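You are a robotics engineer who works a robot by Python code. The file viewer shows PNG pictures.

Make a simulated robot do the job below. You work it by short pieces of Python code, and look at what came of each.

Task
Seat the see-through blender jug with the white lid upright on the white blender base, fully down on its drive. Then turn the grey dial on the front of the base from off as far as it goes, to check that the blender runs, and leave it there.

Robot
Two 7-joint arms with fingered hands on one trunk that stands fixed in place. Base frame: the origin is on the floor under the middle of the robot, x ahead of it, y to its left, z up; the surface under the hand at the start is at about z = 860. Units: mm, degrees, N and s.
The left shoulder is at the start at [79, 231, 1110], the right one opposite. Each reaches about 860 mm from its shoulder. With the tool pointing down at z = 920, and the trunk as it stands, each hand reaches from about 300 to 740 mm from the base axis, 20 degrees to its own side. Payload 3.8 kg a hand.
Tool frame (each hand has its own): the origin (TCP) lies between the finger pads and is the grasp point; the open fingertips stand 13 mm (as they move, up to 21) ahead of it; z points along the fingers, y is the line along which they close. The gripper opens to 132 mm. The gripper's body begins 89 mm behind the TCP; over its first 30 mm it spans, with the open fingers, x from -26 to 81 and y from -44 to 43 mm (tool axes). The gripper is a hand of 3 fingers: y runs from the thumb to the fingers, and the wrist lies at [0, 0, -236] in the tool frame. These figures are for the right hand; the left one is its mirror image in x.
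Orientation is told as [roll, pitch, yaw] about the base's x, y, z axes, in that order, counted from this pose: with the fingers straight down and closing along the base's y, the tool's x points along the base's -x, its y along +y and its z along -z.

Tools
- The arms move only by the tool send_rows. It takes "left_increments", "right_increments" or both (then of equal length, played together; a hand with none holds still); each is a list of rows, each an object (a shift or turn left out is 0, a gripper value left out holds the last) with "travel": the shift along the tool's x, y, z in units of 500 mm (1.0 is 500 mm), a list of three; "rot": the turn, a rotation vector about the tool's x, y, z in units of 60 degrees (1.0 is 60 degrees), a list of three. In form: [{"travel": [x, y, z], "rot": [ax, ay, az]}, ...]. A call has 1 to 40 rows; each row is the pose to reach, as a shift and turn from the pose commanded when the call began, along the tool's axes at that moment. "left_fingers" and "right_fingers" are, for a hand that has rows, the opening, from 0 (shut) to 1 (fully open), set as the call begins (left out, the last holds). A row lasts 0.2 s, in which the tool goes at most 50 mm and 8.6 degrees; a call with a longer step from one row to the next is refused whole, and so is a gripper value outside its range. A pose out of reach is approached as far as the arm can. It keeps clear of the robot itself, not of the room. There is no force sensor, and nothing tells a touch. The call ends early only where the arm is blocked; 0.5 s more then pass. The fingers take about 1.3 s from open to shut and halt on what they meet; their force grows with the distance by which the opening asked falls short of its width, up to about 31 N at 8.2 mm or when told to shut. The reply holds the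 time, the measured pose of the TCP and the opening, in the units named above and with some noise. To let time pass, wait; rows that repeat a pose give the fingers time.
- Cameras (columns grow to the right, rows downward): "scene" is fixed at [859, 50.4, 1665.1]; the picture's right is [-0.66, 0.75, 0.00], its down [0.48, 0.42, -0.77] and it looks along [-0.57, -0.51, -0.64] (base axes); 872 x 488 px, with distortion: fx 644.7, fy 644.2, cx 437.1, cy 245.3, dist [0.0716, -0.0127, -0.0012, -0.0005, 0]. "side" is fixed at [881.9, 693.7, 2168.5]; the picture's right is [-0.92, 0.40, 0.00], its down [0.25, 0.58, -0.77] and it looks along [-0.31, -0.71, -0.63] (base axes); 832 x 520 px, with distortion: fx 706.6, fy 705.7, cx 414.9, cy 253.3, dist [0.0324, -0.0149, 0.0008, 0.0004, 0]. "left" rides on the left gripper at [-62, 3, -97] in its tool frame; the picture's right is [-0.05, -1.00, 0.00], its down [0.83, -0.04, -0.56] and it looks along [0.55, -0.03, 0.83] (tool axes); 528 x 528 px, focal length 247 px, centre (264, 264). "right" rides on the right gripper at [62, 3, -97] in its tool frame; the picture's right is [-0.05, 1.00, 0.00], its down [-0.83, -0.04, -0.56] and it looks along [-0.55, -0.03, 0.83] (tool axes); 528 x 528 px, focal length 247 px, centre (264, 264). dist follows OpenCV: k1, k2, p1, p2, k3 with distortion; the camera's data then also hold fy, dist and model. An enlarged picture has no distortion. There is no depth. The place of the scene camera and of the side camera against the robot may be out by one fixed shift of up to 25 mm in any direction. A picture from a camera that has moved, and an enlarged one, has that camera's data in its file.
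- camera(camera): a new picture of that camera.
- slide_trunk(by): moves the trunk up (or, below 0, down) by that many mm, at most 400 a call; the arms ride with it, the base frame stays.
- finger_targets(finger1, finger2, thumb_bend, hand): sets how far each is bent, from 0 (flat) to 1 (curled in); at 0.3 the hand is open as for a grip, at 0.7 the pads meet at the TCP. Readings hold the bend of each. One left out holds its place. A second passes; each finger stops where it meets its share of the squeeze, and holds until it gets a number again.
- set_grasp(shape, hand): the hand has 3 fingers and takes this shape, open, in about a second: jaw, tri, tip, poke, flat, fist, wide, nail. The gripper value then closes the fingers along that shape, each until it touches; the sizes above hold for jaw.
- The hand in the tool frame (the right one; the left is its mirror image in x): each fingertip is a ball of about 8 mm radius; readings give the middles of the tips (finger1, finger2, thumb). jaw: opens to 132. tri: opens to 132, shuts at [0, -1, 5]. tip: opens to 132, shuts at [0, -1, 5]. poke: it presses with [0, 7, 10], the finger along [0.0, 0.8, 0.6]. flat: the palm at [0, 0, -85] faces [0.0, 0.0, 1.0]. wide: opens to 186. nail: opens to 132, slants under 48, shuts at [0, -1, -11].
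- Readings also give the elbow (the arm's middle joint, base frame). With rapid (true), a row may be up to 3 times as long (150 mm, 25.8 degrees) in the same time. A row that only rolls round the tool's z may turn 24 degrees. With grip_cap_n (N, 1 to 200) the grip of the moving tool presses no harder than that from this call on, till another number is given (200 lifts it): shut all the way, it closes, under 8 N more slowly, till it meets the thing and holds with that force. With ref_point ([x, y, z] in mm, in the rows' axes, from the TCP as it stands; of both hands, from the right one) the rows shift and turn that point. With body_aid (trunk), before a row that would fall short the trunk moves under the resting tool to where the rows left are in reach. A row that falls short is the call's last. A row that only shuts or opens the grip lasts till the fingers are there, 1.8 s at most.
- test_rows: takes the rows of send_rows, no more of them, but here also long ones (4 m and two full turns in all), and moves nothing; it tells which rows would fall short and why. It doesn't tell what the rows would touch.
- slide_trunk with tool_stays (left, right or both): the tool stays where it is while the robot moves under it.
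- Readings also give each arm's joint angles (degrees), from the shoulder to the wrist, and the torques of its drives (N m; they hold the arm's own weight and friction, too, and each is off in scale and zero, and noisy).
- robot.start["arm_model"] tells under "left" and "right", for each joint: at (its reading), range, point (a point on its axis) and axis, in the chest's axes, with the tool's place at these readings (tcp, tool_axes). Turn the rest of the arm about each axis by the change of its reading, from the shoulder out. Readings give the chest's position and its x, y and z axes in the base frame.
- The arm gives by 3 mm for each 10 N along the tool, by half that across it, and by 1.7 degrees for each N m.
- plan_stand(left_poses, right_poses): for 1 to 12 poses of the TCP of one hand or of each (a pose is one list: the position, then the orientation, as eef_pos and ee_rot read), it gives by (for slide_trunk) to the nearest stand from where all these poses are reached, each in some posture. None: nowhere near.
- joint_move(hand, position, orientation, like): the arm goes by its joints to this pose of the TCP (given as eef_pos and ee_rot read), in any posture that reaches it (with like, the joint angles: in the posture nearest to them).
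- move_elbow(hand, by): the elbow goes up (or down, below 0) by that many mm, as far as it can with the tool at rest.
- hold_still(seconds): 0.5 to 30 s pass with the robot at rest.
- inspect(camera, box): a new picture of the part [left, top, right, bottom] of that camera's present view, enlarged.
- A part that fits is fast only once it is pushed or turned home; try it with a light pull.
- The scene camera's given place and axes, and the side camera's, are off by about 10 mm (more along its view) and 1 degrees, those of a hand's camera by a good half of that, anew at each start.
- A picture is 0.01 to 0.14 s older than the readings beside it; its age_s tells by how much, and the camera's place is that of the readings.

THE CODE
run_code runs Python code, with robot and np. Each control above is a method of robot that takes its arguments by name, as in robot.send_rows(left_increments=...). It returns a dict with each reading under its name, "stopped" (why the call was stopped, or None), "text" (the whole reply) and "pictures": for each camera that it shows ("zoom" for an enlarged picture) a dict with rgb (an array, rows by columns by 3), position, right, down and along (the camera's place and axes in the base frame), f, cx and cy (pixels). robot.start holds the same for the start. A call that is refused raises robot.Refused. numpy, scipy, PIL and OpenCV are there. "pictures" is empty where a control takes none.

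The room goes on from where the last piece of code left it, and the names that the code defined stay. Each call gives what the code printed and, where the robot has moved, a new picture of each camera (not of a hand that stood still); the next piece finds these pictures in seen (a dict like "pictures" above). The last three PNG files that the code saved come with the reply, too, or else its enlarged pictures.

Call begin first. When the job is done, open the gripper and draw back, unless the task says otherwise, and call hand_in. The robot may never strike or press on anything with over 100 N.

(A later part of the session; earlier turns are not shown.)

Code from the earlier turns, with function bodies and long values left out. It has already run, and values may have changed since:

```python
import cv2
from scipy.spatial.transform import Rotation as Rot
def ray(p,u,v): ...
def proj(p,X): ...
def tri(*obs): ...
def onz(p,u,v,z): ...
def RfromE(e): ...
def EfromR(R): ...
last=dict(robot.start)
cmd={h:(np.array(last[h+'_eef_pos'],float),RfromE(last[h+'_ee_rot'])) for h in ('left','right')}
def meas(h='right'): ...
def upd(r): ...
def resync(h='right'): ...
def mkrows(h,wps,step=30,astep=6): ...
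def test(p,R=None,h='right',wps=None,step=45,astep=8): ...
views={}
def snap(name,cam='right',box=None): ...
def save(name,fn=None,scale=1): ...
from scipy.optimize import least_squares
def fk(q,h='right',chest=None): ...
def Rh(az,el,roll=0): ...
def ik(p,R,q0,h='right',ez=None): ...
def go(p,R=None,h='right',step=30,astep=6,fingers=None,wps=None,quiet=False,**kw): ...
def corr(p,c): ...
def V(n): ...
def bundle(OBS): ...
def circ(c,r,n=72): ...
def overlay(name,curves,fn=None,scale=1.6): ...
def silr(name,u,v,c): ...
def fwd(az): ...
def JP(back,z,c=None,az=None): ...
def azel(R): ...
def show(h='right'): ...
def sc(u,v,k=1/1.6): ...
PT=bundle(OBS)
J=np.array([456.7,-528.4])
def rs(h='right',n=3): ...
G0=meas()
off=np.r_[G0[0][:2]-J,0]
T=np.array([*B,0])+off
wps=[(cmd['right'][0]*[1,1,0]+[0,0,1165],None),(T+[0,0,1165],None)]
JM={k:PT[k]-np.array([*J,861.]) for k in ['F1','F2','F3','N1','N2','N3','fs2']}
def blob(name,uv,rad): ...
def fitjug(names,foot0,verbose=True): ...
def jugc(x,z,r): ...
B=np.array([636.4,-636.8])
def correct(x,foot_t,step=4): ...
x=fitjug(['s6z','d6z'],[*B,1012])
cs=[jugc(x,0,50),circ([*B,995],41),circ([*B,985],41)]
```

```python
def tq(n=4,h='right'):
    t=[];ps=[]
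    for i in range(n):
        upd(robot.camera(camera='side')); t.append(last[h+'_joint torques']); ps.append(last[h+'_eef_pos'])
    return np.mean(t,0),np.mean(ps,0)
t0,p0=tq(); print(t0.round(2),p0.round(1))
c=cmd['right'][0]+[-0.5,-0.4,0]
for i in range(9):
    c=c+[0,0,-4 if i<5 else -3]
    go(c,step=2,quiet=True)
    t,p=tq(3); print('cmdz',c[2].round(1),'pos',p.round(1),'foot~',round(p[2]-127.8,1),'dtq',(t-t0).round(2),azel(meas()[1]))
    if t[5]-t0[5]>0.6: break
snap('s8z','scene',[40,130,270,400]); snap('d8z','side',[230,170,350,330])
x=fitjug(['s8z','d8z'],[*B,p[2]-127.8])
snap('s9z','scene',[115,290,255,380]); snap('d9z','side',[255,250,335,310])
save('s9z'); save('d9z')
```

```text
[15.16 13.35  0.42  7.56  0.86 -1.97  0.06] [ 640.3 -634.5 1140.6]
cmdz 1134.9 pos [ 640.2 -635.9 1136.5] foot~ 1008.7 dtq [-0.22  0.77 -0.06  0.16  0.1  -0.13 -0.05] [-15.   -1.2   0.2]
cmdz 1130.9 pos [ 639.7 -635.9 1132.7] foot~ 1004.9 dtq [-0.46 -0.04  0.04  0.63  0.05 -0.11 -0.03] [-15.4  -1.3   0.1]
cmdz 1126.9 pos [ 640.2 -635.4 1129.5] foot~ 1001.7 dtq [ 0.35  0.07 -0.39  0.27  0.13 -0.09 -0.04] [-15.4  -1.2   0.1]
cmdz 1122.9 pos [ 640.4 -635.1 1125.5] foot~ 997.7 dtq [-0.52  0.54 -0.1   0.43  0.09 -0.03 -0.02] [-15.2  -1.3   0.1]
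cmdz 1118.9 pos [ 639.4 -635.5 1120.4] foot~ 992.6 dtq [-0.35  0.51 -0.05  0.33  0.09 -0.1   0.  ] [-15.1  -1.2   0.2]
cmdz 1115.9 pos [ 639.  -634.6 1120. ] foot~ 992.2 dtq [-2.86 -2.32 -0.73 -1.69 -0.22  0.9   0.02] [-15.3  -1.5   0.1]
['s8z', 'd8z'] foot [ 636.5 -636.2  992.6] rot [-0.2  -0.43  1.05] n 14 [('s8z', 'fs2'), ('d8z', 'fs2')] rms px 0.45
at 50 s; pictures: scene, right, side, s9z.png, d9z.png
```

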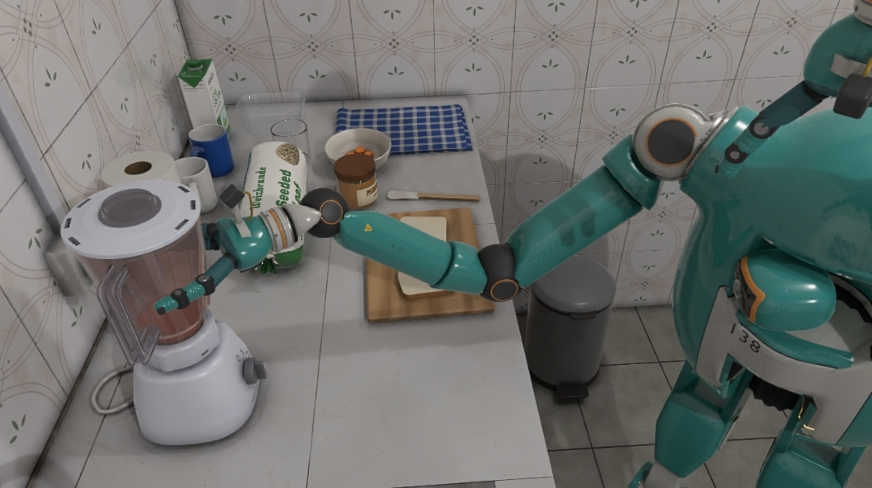

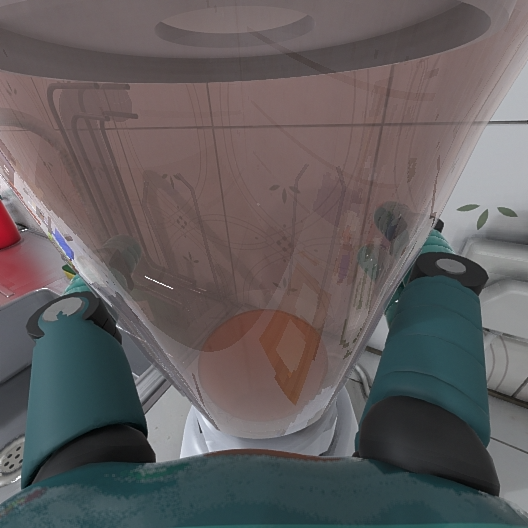

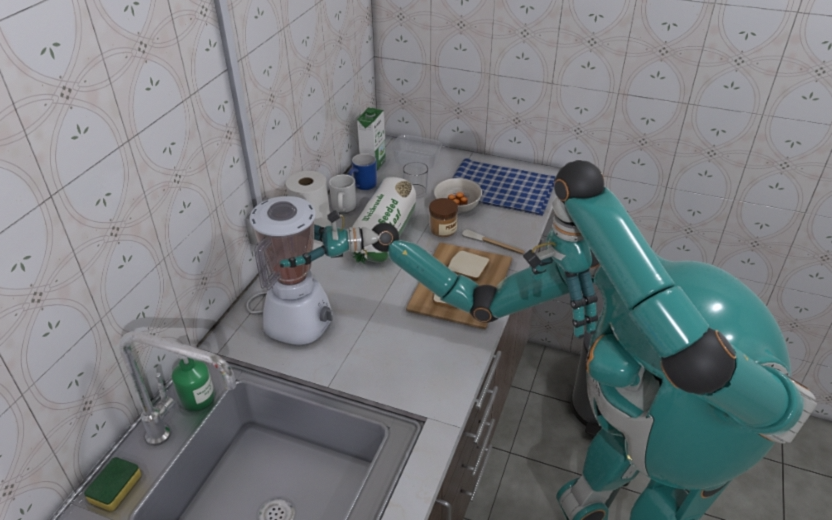

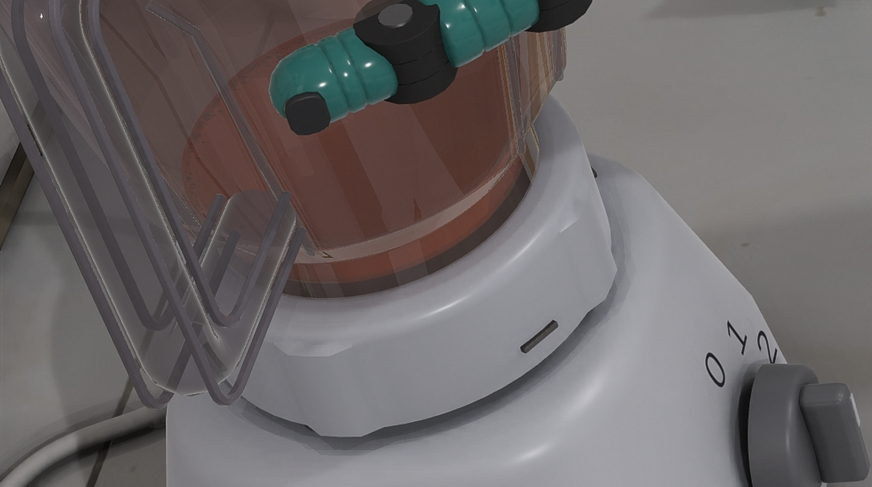

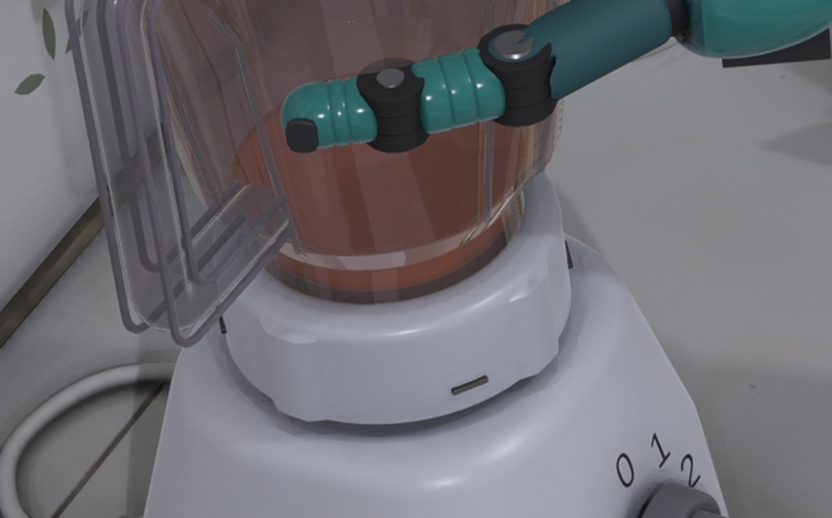

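```python
for i in range(3):
    c=c+[0,0,-3]
    go(c,step=1.5,quiet=True)
    t,p=tq(3); print('cmdz',c[2].round(1),'pos',p.round(1),'foot~',round(p[2]-127.8,1),'dtq',(t-t0).round(2),azel(meas()[1]),last['right_opening'])
def look(tag='',z=None):
    snap('sA','scene',[40,130,270,400]); snap('dA','side',[230,170,350,330])
    x=fitjug(['sA','dA'],[*B,z or 990])
    snap('sB','scene',[115,290,255,380]); snap('dB','side',[255,250,335,310])
    save('sB'); save('dB'); return x
x=look()
```

```text
cmdz 1112.9 pos [ 638.8 -634.5 1119.7] foot~ 991.9 dtq [-5.81 -4.55 -0.92 -4.08 -0.64  1.76 -0.08] [-15.2  -1.5   0.1] 122.0
cmdz 1109.9 pos [ 639.3 -635.2 1121.4] foot~ 993.6 dtq [-8.01 -6.69 -1.34 -5.46 -0.92  2.71 -0.07] [-15.3  -1.7   0.1] 122.0
cmdz 1106.9 pos [ 638.7 -635.6 1120.5] foot~ 992.7 dtq [-9.73 -7.3  -1.5  -7.72 -1.22  3.44 -0.06] [-15.3  -1.9   0.1] 122.0
['sA', 'dA'] foot [ 636.8 -636.2  992.5] rot [-0.31 -1.17  0.95] n 14 [('sA', 'fs2'), ('dA', 'fs2')] rms px 0.45
at 52 s; pictures: scene, side, sB.png, dB.png
```

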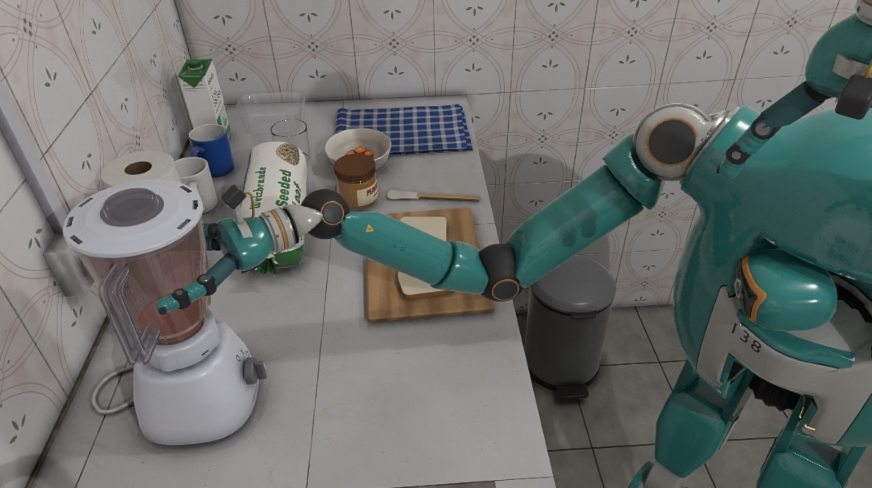

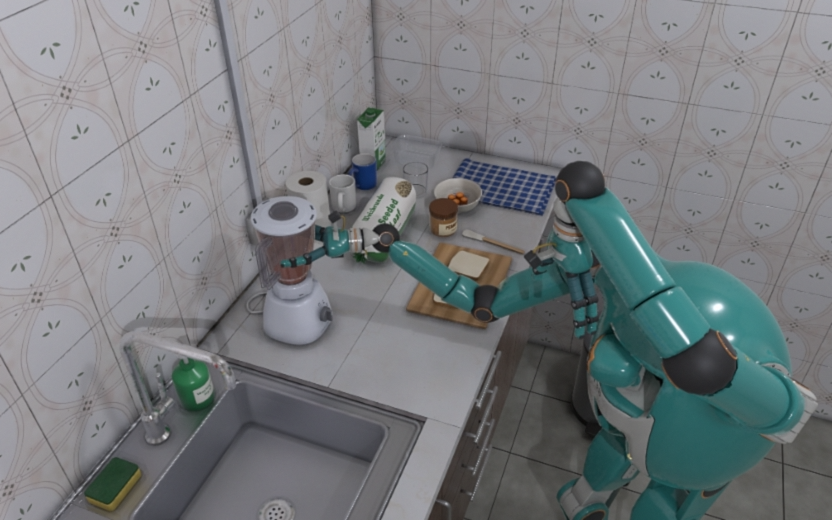

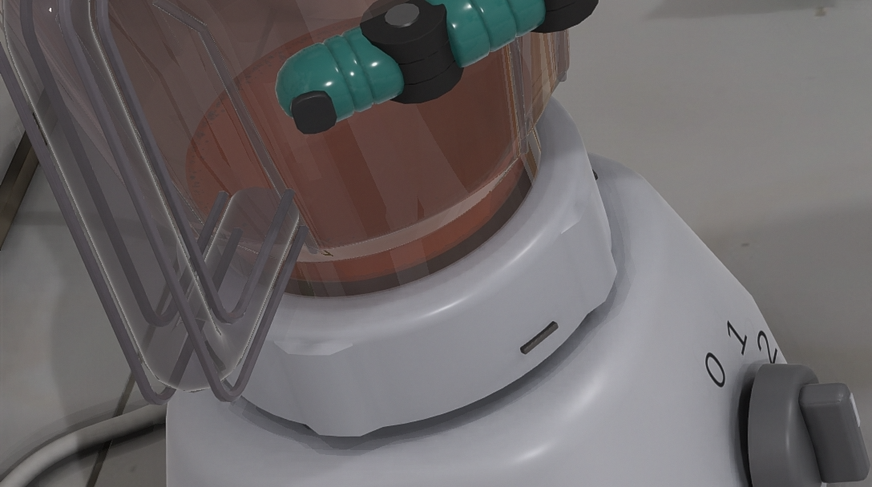

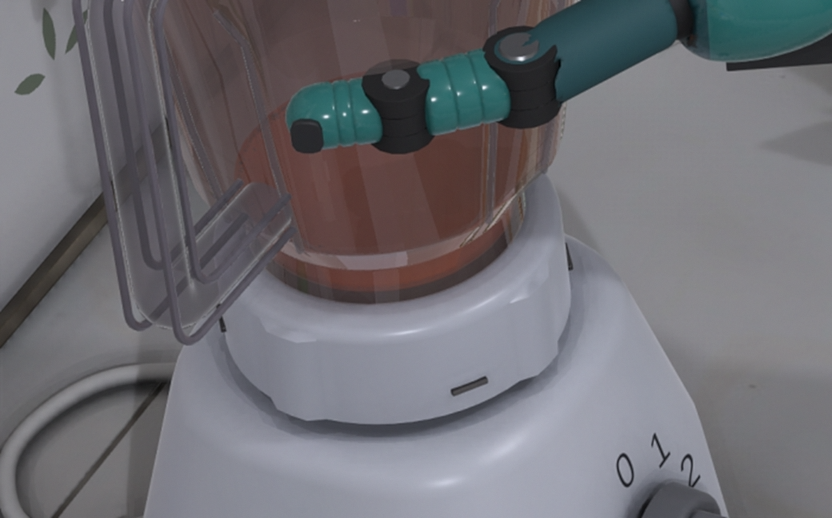

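```python
c=c+[0,0,7]; go(c,step=3,quiet=True)
t,p=tq(3); print('cmdz',c[2].round(1),'pos',p.round(1),'dtq',(t-t0).round(2),azel(meas()[1]))
def twist(d,dz=0,astep=1.5):
    p,R=cmd['right']; ax=np.array([*B,0])+(p-meas()[0])*[1,1,0]*0
    Rz=Rot.from_euler('z',d,degrees=True).as_matrix()
    rel=np.r_[meas()[0][:2]-B,0]
    return go(p+Rz@rel-rel+[0,0,dz],Rz@R,astep=astep,step=3,quiet=True)
for i in range(6):
    twist(-4)
    t,p=tq(2); print('pos',p.round(1),'foot~',round(p[2]-127.8,1),'dtq',(t-t0).round(2),azel(meas()[1]),azel(cmd['right'][1])[0])
    if p[2]<1117 or abs(t[4]-t0[4])>2.5: break
def look(z=990,yaw=0):
    snap('sA','scene',[40,130,270,400]); snap('dA','side',[230,170,350,330])
    x=fitjug(['sA','dA'],[*B,z],yaw=yaw)
    snap('sB','scene',[115,290,255,380]); snap('dB','side',[255,250,335,310])
    save('sB'); save('dB'); return x
def fitjug(names,foot0,verbose=True,yaw=0):
    x=np.r_[foot0,0,0,yaw]
    for it in range(2):
        ob=[]
        for n in names:
            p=V(n)
            for k,m in JM.items():
                X=x[:3]+Rot.from_rotvec(np.radians(x[3:])).apply(m); uv=proj(p,X)[0]
                b=blob(n,uv,int(15*p['f']/np.linalg.norm(X-p['position'])))
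                if b is not None: ob.append((n,k,b))
        def f(x): return np.concatenate([proj(V(n),x[:3]+Rot.from_rotvec(np.radians(x[3:])).apply(JM[k]))[0]-b for n,k,b in ob])
        s=least_squares(f,x,loss='soft_l1'); x=s.x
    if verbose: print(names,'foot',x[:3].round(1),'rot',x[3:].round(2),'n',len(ob),[ (n,k) for n,k,b in ob if k=='fs2'],'rms px',np.sqrt(np.mean(s.fun**2)).round(2))
    return x
x=look(p[2]-127.8,azel(meas()[1])[0]+16)
```

```text
cmdz 1113.9 pos [ 639.  -634.6 1120.4] dtq [-4.2  -3.45 -1.12 -2.95 -0.6   1.85  0.11] [-15.2  -1.4   0.1]
pos [ 639.5 -634.6 1120.4] foot~ 992.6 dtq [-4.37 -4.63 -0.81 -3.19 -0.64  1.68  0.09] [-19.1  -1.1  -0.1] -19.0
pos [ 639.4 -635.  1120.4] foot~ 992.6 dtq [-4.59 -5.62 -1.59 -3.39 -0.69  1.74  0.08] [-22.9  -1.3  -0.1] -23.0
pos [ 638.6 -636.5 1119.4] foot~ 991.6 dtq [-4.2  -6.15 -2.24 -3.75 -0.73  1.79  0.01] [-26.9  -1.3   0. ] -27.0
pos [ 637.  -637.5 1115.6] foot~ 987.8 dtq [ 3.89 -8.34 -9.06 -6.25  0.82  2.28  0.4 ] [-31.   -2.2   1. ] -31.0
['sA', 'dA'] foot [ 636.9 -637.1  987.5] rot [  0.37  -0.66 -14.55] n 14 [('sA', 'fs2'), ('dA', 'fs2')] rms px 0.47
at 56 s; pictures: scene, right, side, sB.png, dB.png
```

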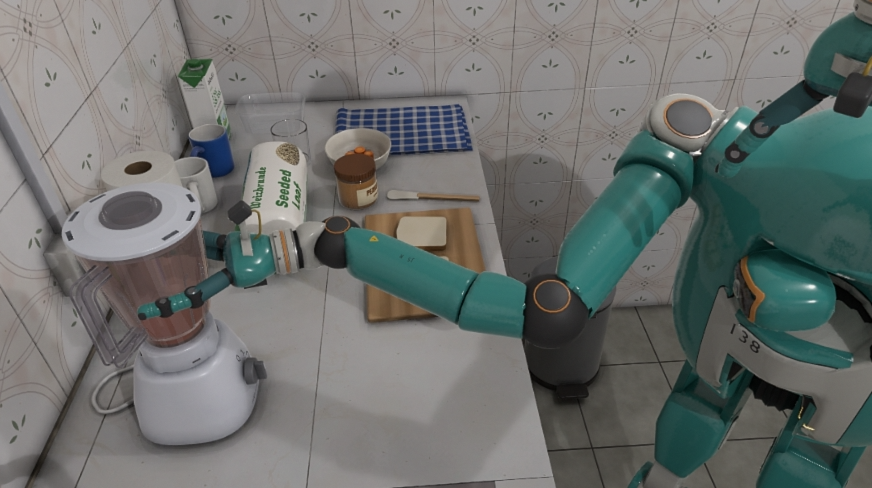

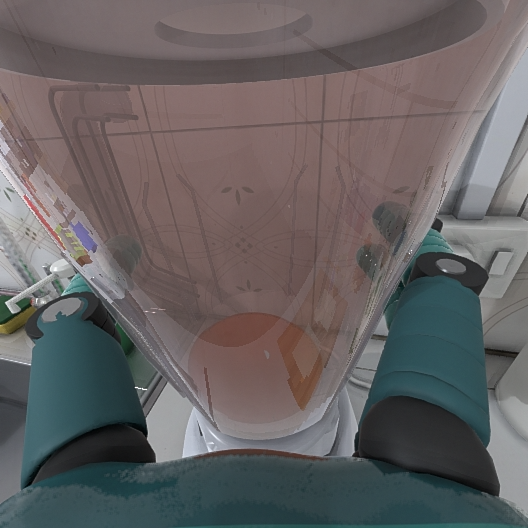

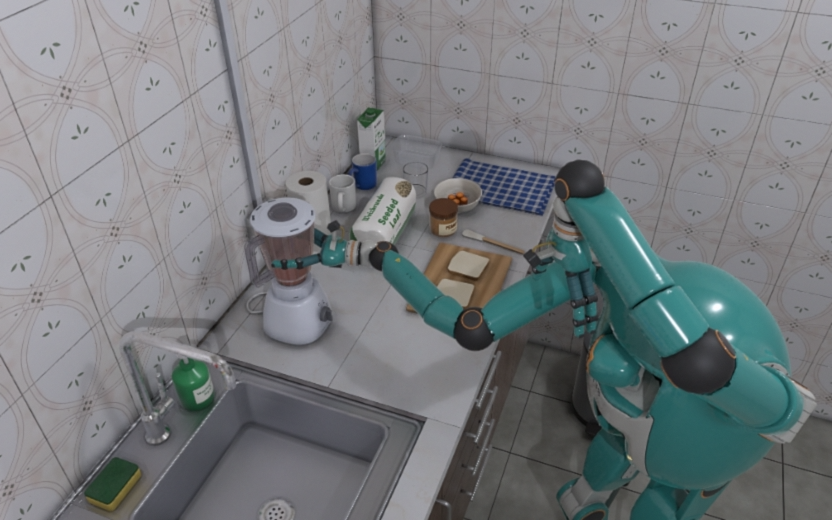

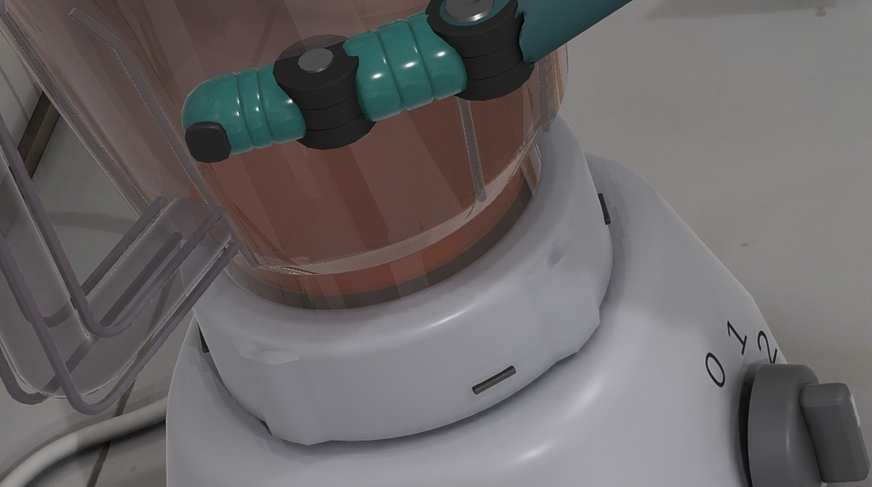

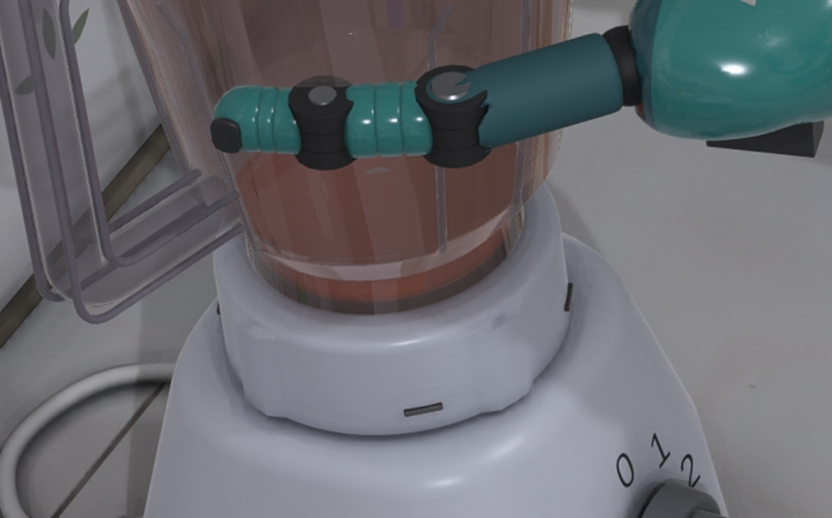

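```python
show()
def force_est(dt,h='right'):
    # tool force from a change of joint torques
    q=np.array(last[h+'_joint angles']); p,R,_=fk(q,h); Jm=[]
    for i in range(7):
        dq=np.zeros(7); dq[i]=0.1; p2,R2,_=fk(q+dq,h)
        Jm.append((p2-p)/1000/np.radians(.1))
    Jm=np.array(Jm); w=1/np.array([.4,.4,.3,.3,.1,.1,.1])
    return np.linalg.lstsq(Jm*w[:,None],dt*w,rcond=None)[0].round(1)
t1,p=tq(4)
for i in range(3):
    go(cmd['right'][0]+[0,0,-2.5],step=1.5,quiet=True)
    t,p=tq(3); print('cmdz',cmd['right'][0][2].round(1),'pos',p.round(1),'foot~',round(p[2]-127.8,1),'F',force_est(t-t1),azel(meas()[1]),last['right_elbow'])
x=look(987,-14.5)
```

```text
right pos [637.0, -637.5, 1115.6] az/el/roll [-31.   -2.2   1. ] open 122.1 | cmd [ 641.6 -637.7 1113.9] [-31.   -1.    0.2] | stopped None
   q [82.9, 8.6, 97.0, 85.8, -163.1, 45.9, -172.6] tq [19.05, 5.01, -8.64, 1.31, 1.68, 0.31, 0.46] elbow [340.7, -231.3, 1086.1] t 56.5
cmdz 1111.4 pos [ 637.7 -637.3 1112.5] foot~ 984.7 F [-0.3  2.3 -1.4] [-31.4  -2.2   0.9] [341.2, -229.9, 1085.5]
cmdz 1108.9 pos [ 639.7 -637.2 1112.5] foot~ 984.7 F [-3.4  1.6 -4.8] [-31.4  -1.8   0. ] [333.5, -232.6, 1064.7]
cmdz 1106.4 pos [ 639.6 -636.9 1112.4] foot~ 984.6 F [-6.3  3.1 -7.5] [-31.3  -1.6  -0.1] [336.5, -234.6, 1070.9]
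['sA', 'dA'] foot [ 636.9 -637.1  986. ] rot [ -0.65  -0.25 -14.74] n 14 [('sA', 'fs2'), ('dA', 'fs2')] rms px 0.41
at 59 s; pictures: scene, right, side, sB.png, dB.png
```

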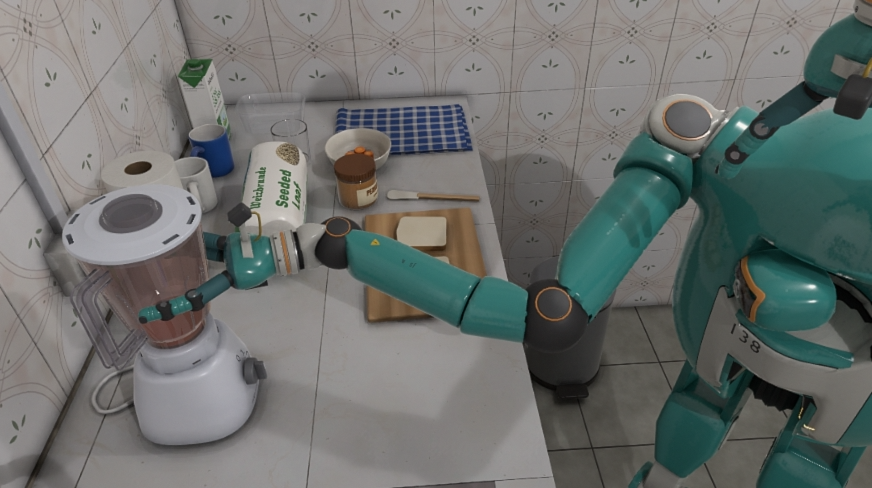

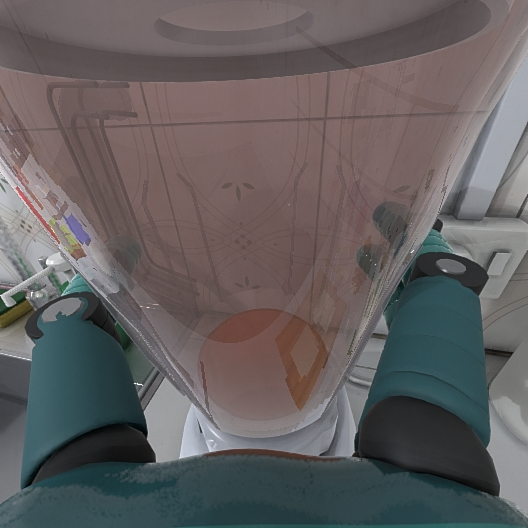

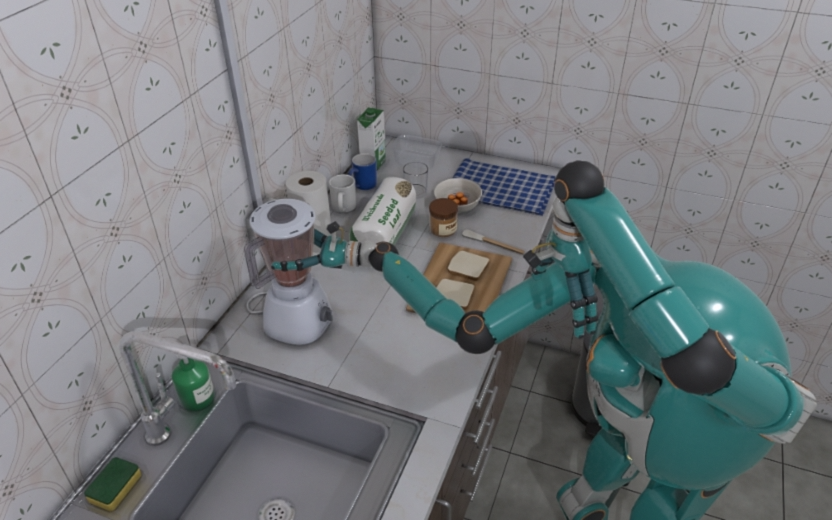

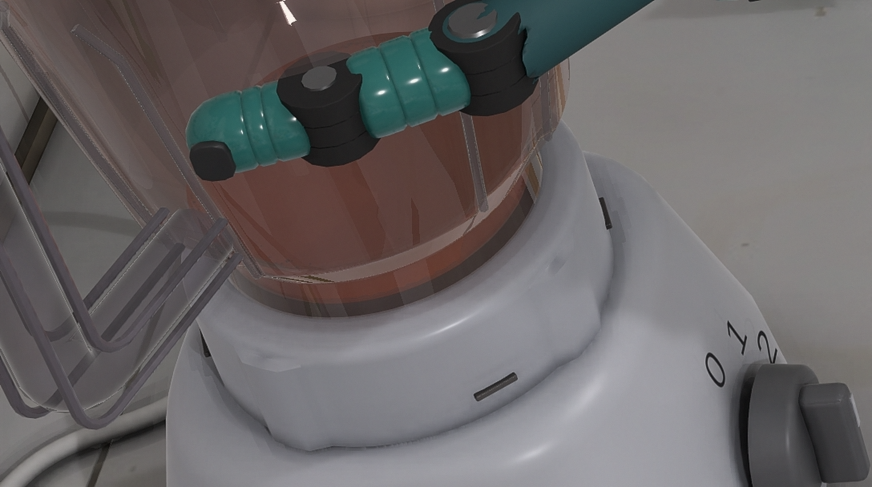

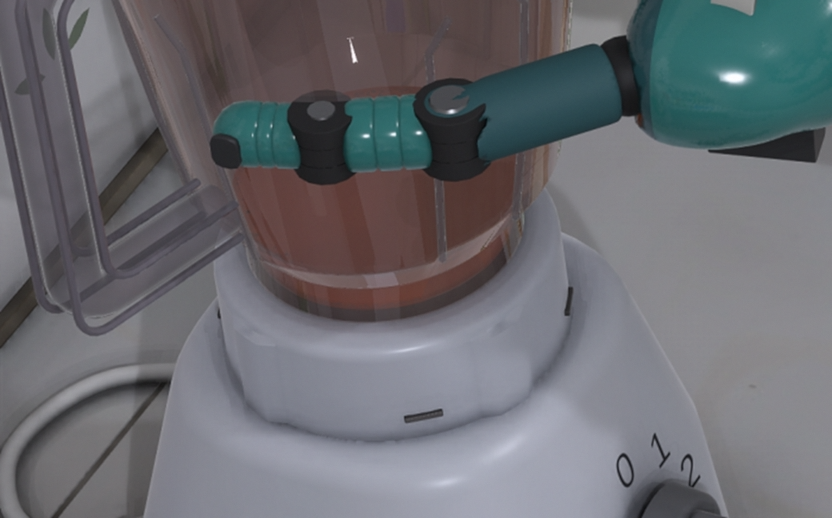

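```python
go(cmd['right'][0]+[-0.5,0.3,3.5],step=2)
go(cmd['right'][0],fingers=0.72); upd(robot.hold_still(seconds=0.6)); show()
go(cmd['right'][0],fingers=1.0); upd(robot.hold_still(seconds=0.6)); show()
x=look(986,-14.5)
rs()
wps=[(JP(10,1115,B,-20),Rh(-20,0)),(JP(150,1115,B,-20),None)]
test(None,wps=wps,step=15,astep=3)
```

```text
right pos [639.6, -637.0, 1112.6] az/el/roll [-31.3  -1.8  -0. ] open 122.1 | cmd [ 641.1 -637.4 1109.9] [-31.   -1.    0.2] | stopped None
   q [79.7, 8.0, 92.5, 86.0, -163.8, 44.5, -168.2] tq [16.29, 4.88, -7.64, 1.63, 1.19, 0.29, 0.29] elbow [337.0, -231.8, 1069.0] t 59.6
right pos [639.5, -634.0, 1112.1] az/el/roll [-31.1  -1.9   0.4] open 133.8 | cmd [ 641.1 -637.4 1109.9] [-31.   -1.    0.2] | stopped None
   q [79.6, 7.9, 92.5, 86.0, -163.7, 44.5, -167.8] tq [15.24, 6.22, -6.32, 2.34, 0.63, -0.24, 0.02] elbow [334.8, -232.9, 1069.3] t 61.0
right pos [639.6, -634.0, 1112.1] az/el/roll [-31.1  -1.8   0.4] open 132.7 | cmd [ 641.1 -637.4 1109.9] [-31.   -1.    0.2] | stopped None
   q [79.6, 7.9, 92.5, 86.0, -163.7, 44.5, -167.8] tq [15.03, 6.45, -6.38, 2.49, 0.61, -0.18, 0.03] elbow [334.3, -236.2, 1065.6] t 61.6
right pos [639.5, -634.1, 1112.1] az/el/roll [-31.1  -1.8   0.3] open 185.2 | cmd [ 641.1 -637.4 1109.9] [-31.   -1.    0.2] | stopped None
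   q [79.6, 7.9, 92.5, 86.0, -163.7, 44.5, -167.8] tq [15.17, 6.29, -6.4, 2.25, 0.62, -0.17, 0.01] elbow [334.3, -236.2, 1065.6] t 62.8
right pos [639.5, -634.1, 1112.1] az/el/roll [-31.1  -1.8   0.3] open 185.2 | cmd [ 641.1 -637.4 1109.9] [-31.   -1.    0.2] | stopped None
   q [79.6, 7.9, 92.5, 86.0, -163.7, 44.5, -167.8] tq [14.92, 6.22, -6.3, 2.36, 0.6, -0.18, 0.03] elbow [334.3, -236.2, 1065.6] t 63.4
['sA', 'dA'] foot [ 636.7 -637.4  985.6] rot [ -0.29   0.18 -14.95] n 14 [('sA', 'fs2'), ('dA', 'fs2')] rms px 0.41
14 every row is in reach
right fingertips at the last pose, as now bent (base frame): [[450.0, -678.0, 1129.0], [448.0, -679.0, 1105.0], [516.0, -486.0, 1117.0]]
at 63 s; pictures: scene, right, side, sB.png, dB.png
```

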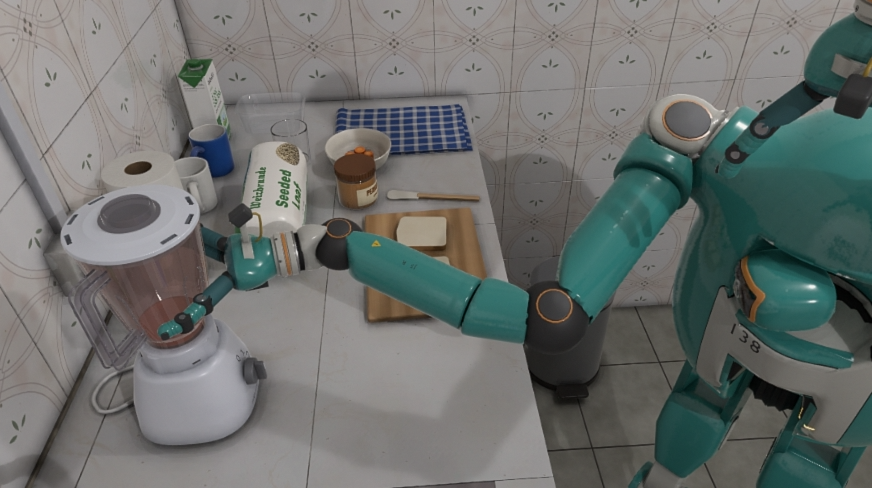

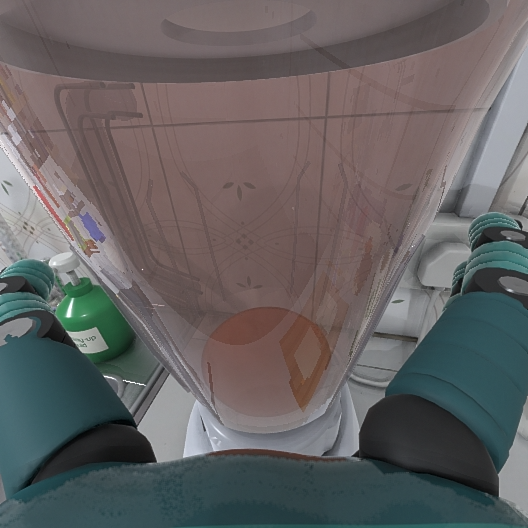

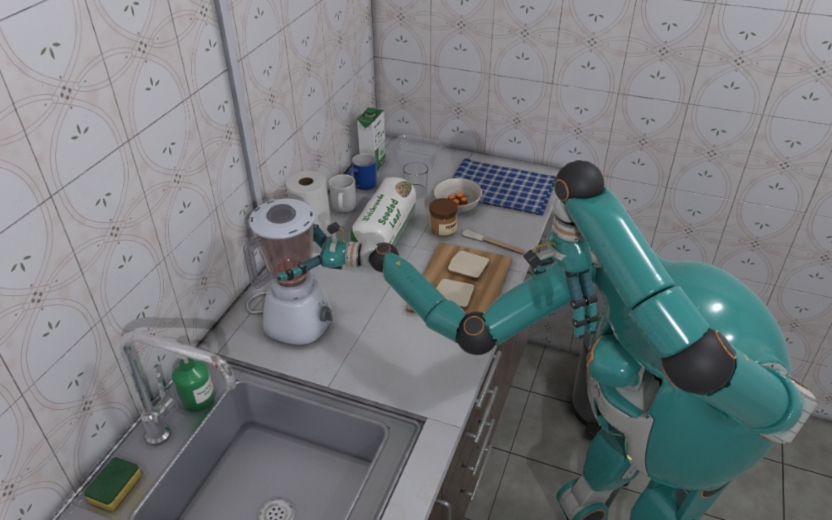

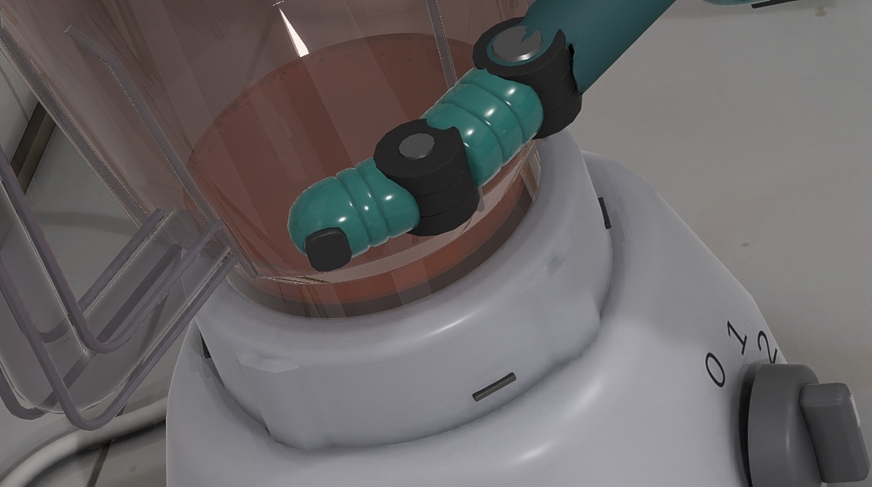

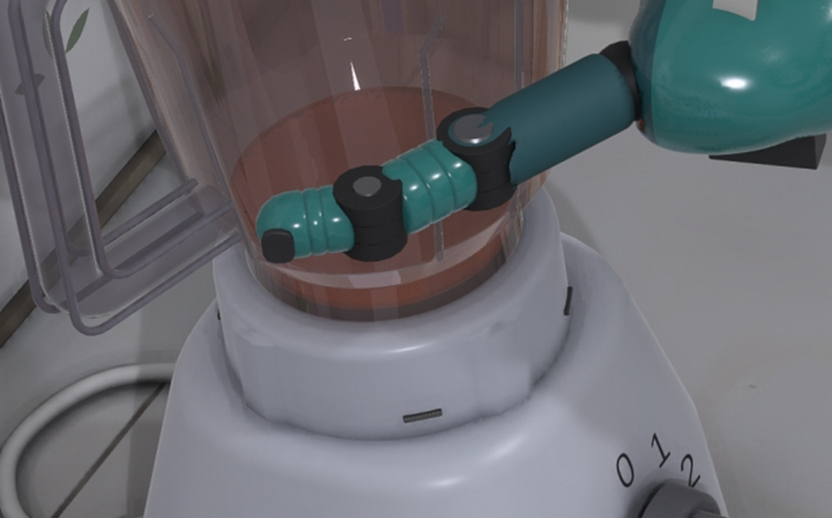

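```python
go(None,wps=wps,step=12,astep=2.5)
snap('r12'); snap('r12z',box=[170,250,370,450]); save('r12z')
x=look(986,-14.5)
```

```text
right pos [495.2, -586.4, 1115.9] az/el/roll [-20.2   0.5  -0. ] open 185.2 | cmd [ 495.4 -585.5 1115. ] [-20.  -0.   0.] | stopped None
   q [50.8, 6.8, 73.2, 119.1, -152.1, 74.2, -136.5] tq [9.9, 6.28, -3.76, 3.62, 0.65, -0.71, 0.01] elbow [247.5, -270.3, 937.4] t 67.9
['sA', 'dA'] foot [ 636.8 -637.4  985.5] rot [ -0.29   0.16 -14.94] n 14 [('sA', 'fs2'), ('dA', 'fs2')] rms px 0.41
at 68 s; pictures: scene, right, side, r12z.png, sB.png, dB.png
```

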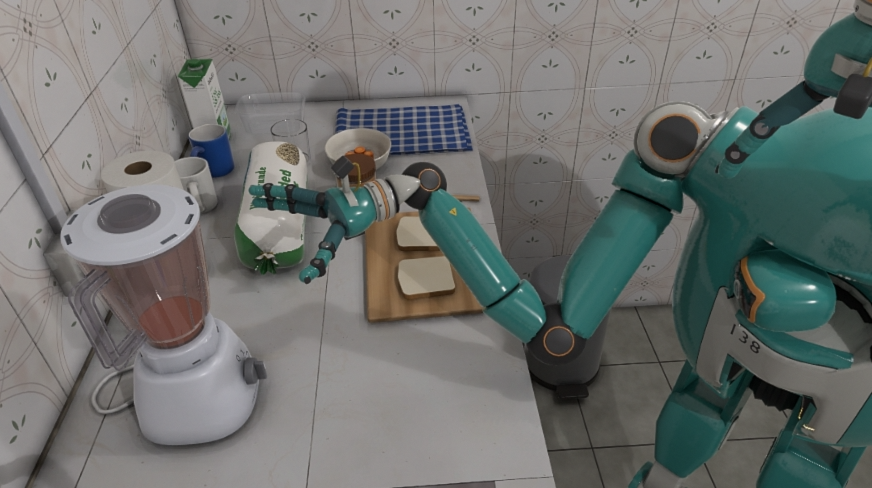

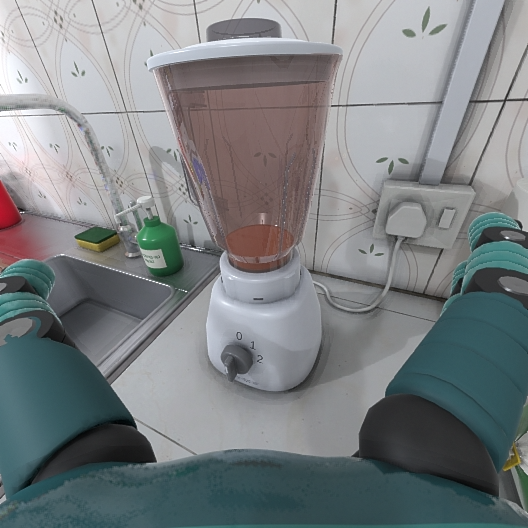

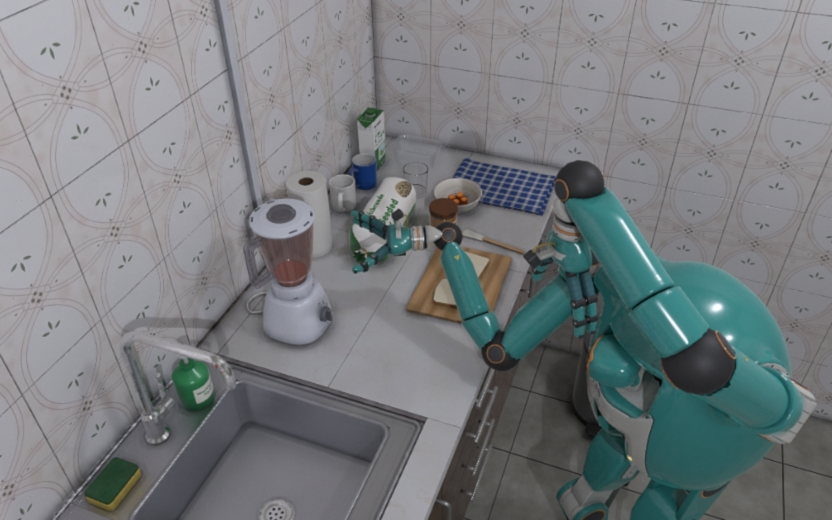

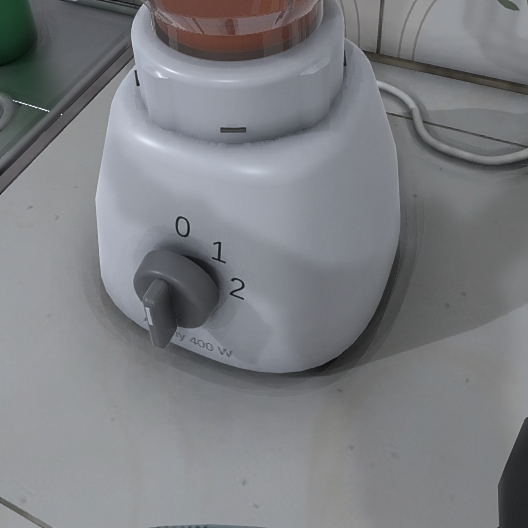

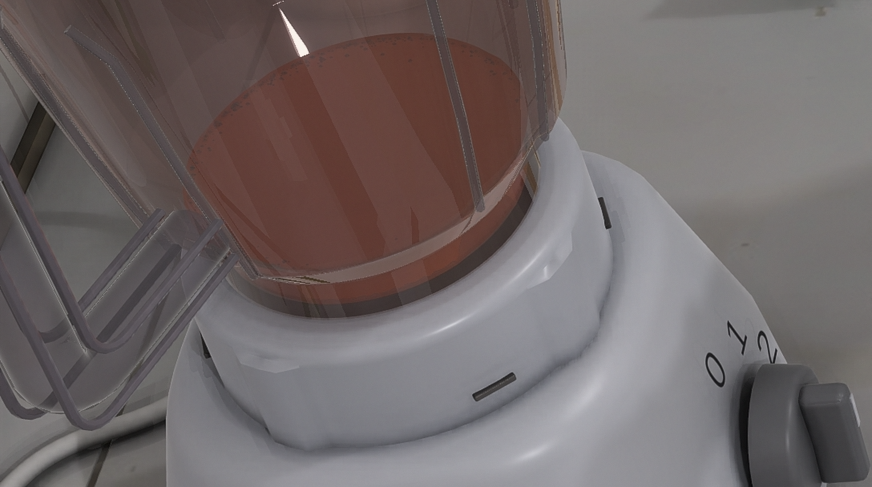

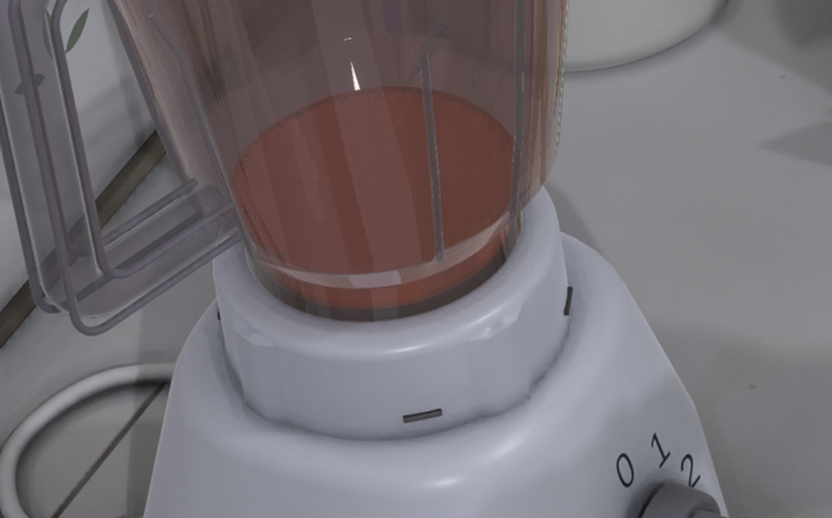

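```python
snap('r13z',box=[205,322,275,392]); save('r13z',scale=1.4)
snap('s10z','scene',[215,340,290,395]); save('s10z'); snap('d10z','side',[305,298,345,332]); save('d10z')
D=np.array([570,-571,920.])
def dialpose(th,el=12,D=D,back=0,az=-45):
    ax=fwd(az); Rr=Rot.from_rotvec(ax*np.radians(th)).as_matrix(); R=Rr@Rh(az,el)
    return D-back*R[:,2],R
for ez in (1000,1100,1200):
  for q0 in ([20,70,0,100,160,50,20.],[20,70,0,100,-20,-50,-160.],[20,70,0,100,-160,50,20.],[20,70,0,100,-20,-50,160.]):
    q=np.array(q0); out=[]
    for th,bk in ((0,70),(0,0),(40,0),(85,0)):
        p,R=dialpose(th,back=bk); q,e,pts=ik(p,R,q,ez=ez); out.append(f"{q.round().astype(int)} e{e:.0f} {pts[3].round().astype(int)}")
    print(ez); print('\n'.join('   '+o for o in out))
```

```text
1000
   [ 19  59 -22 110 159  79  -2] e0 [  97 -505 1000]
   [ 25  57 -22  94 160  67  -2] e0 [ 123 -496 1000]
   [ 19  58 -19  95 155  56  41] e0 [  98 -505 1000]
   [ 18  59 -23  91 140  52  99] e0 [  90 -507 1000]
1000
   [  25   66  -34  110  -17  -82 -172] e3 [ 114 -522 1039]
   [  29   64  -34   94  -17  -70 -172] e3 [ 134 -512 1034]
   [  19   58  -19   95  -24  -56 -139] e0 [  98 -505 1000]
   [ 18  59 -22  91 -40 -52 -81] e0 [  90 -507 1000]
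1000
   [ 100   66 -138  107 -164   89   61] e18 [ 274 -449 1234]
   [  98   62 -143   91 -164   75   64] e16 [ 286 -437 1221]
   [  99   58 -147   89 -164   75  108] e37 [ 297 -423 1219]
   [  94   53 -147   84 -164   83  157] e56 [ 311 -405 1187]
1000
   [ 17  54 -17 110 -23 -77 172] e2 [  90 -492  979]
   [ 23  52 -15  94 -22 -65 172] e2 [ 117 -483  980]
   [ 19  24  18  95 -23 -40 172] e4 [ 101 -374  888]
   [ 71  -8 110  92  44 -46  70] e0 [ 290 -165 1000]
1100
   [ 29  71 -42 110 164  83  13] e5 [ 123 -528 1062]
   [ 33  68 -42  94 164  71  14] e6 [ 142 -519 1056]
   [ 38  76 -56  96 163  65  66] e0 [ 142 -533 1100]
   [ 41  76 -65  92 150  66 123] e0 [ 147 -531 1100]
1100
   [  39   76  -55  111  -10  -86 -160] e0 [ 144 -533 1100]
   [  44   74  -59   95   -9  -73 -158] e0 [ 164 -524 1100]
   [  38   76  -56   96  -17  -65 -114] e0 [ 142 -533 1100]
   [ 41  76 -65  92 -30 -66 -57] e0 [ 147 -531 1100]
1100
   [ 104   64 -145  108 -164   87   66] e11 [ 280 -438 1247]
   [ 101   61 -147   92 -164   73   66] e10 [ 289 -432 1230]
   [ 100   60 -147   91 -164   74  107] e36 [ 294 -426 1226]
   [  95   54 -147   86 -164   82  156] e55 [ 309 -408 1196]
1100
   [ 18  57 -18 110 -20 -78 172] e8 [  94 -500  991]
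   [ 24  55 -18  95 -18 -66 172] e8 [ 120 -492  993]
   [ 19  26  17  95 -21 -41 172] e9 [  99 -384  892]
   [ 90   6 141  92  36 -63  46] e0 [ 344 -202 1100]
1200
   [ 36  76 -55 110 164  84  23] e14 [ 136 -534 1094]
   [ 40  73 -56  94 164  72  24] e15 [ 153 -525 1087]
   [ 61  81 -91  96 164  68  84] e8 [ 178 -526 1155]
   [  84   72 -130   92  164   77  150] e1 [ 237 -489 1188]
1200
   [  82   79 -112  111    2  -87 -134] e0 [ 213 -506 1200]
   [  86   74 -120   95    4  -74 -130] e0 [ 235 -490 1200]
   [  85   77 -123   96   -7  -71  -84] e0 [ 223 -499 1200]
   [  91   68 -142   92  -11  -79  -23] e0 [ 259 -469 1200]
1200
   [ 106   64 -147  109 -164   85   67] e8 [ 279 -438 1254]
   [ 102   62 -147   93 -164   72   66] e8 [ 286 -435 1236]
   [ 101   61 -147   92 -164   73  106] e35 [ 290 -430 1233]
   [  97   55 -147   87 -164   81  155] e54 [ 306 -412 1204]
1200
   [ 19  59 -20 111 -16 -79 172] e15 [  97 -507 1004]
   [ 25  58 -20  95 -15 -67 172] e15 [ 123 -500 1007]
   [ 18  28  16  95 -18 -42 172] e14 [  98 -395  898]
   [ 94  11 147  92  32 -65  42] e4 [ 352 -216 1126]
at 68 s; pictures: r13z.png, s10z.png, d10z.png
```

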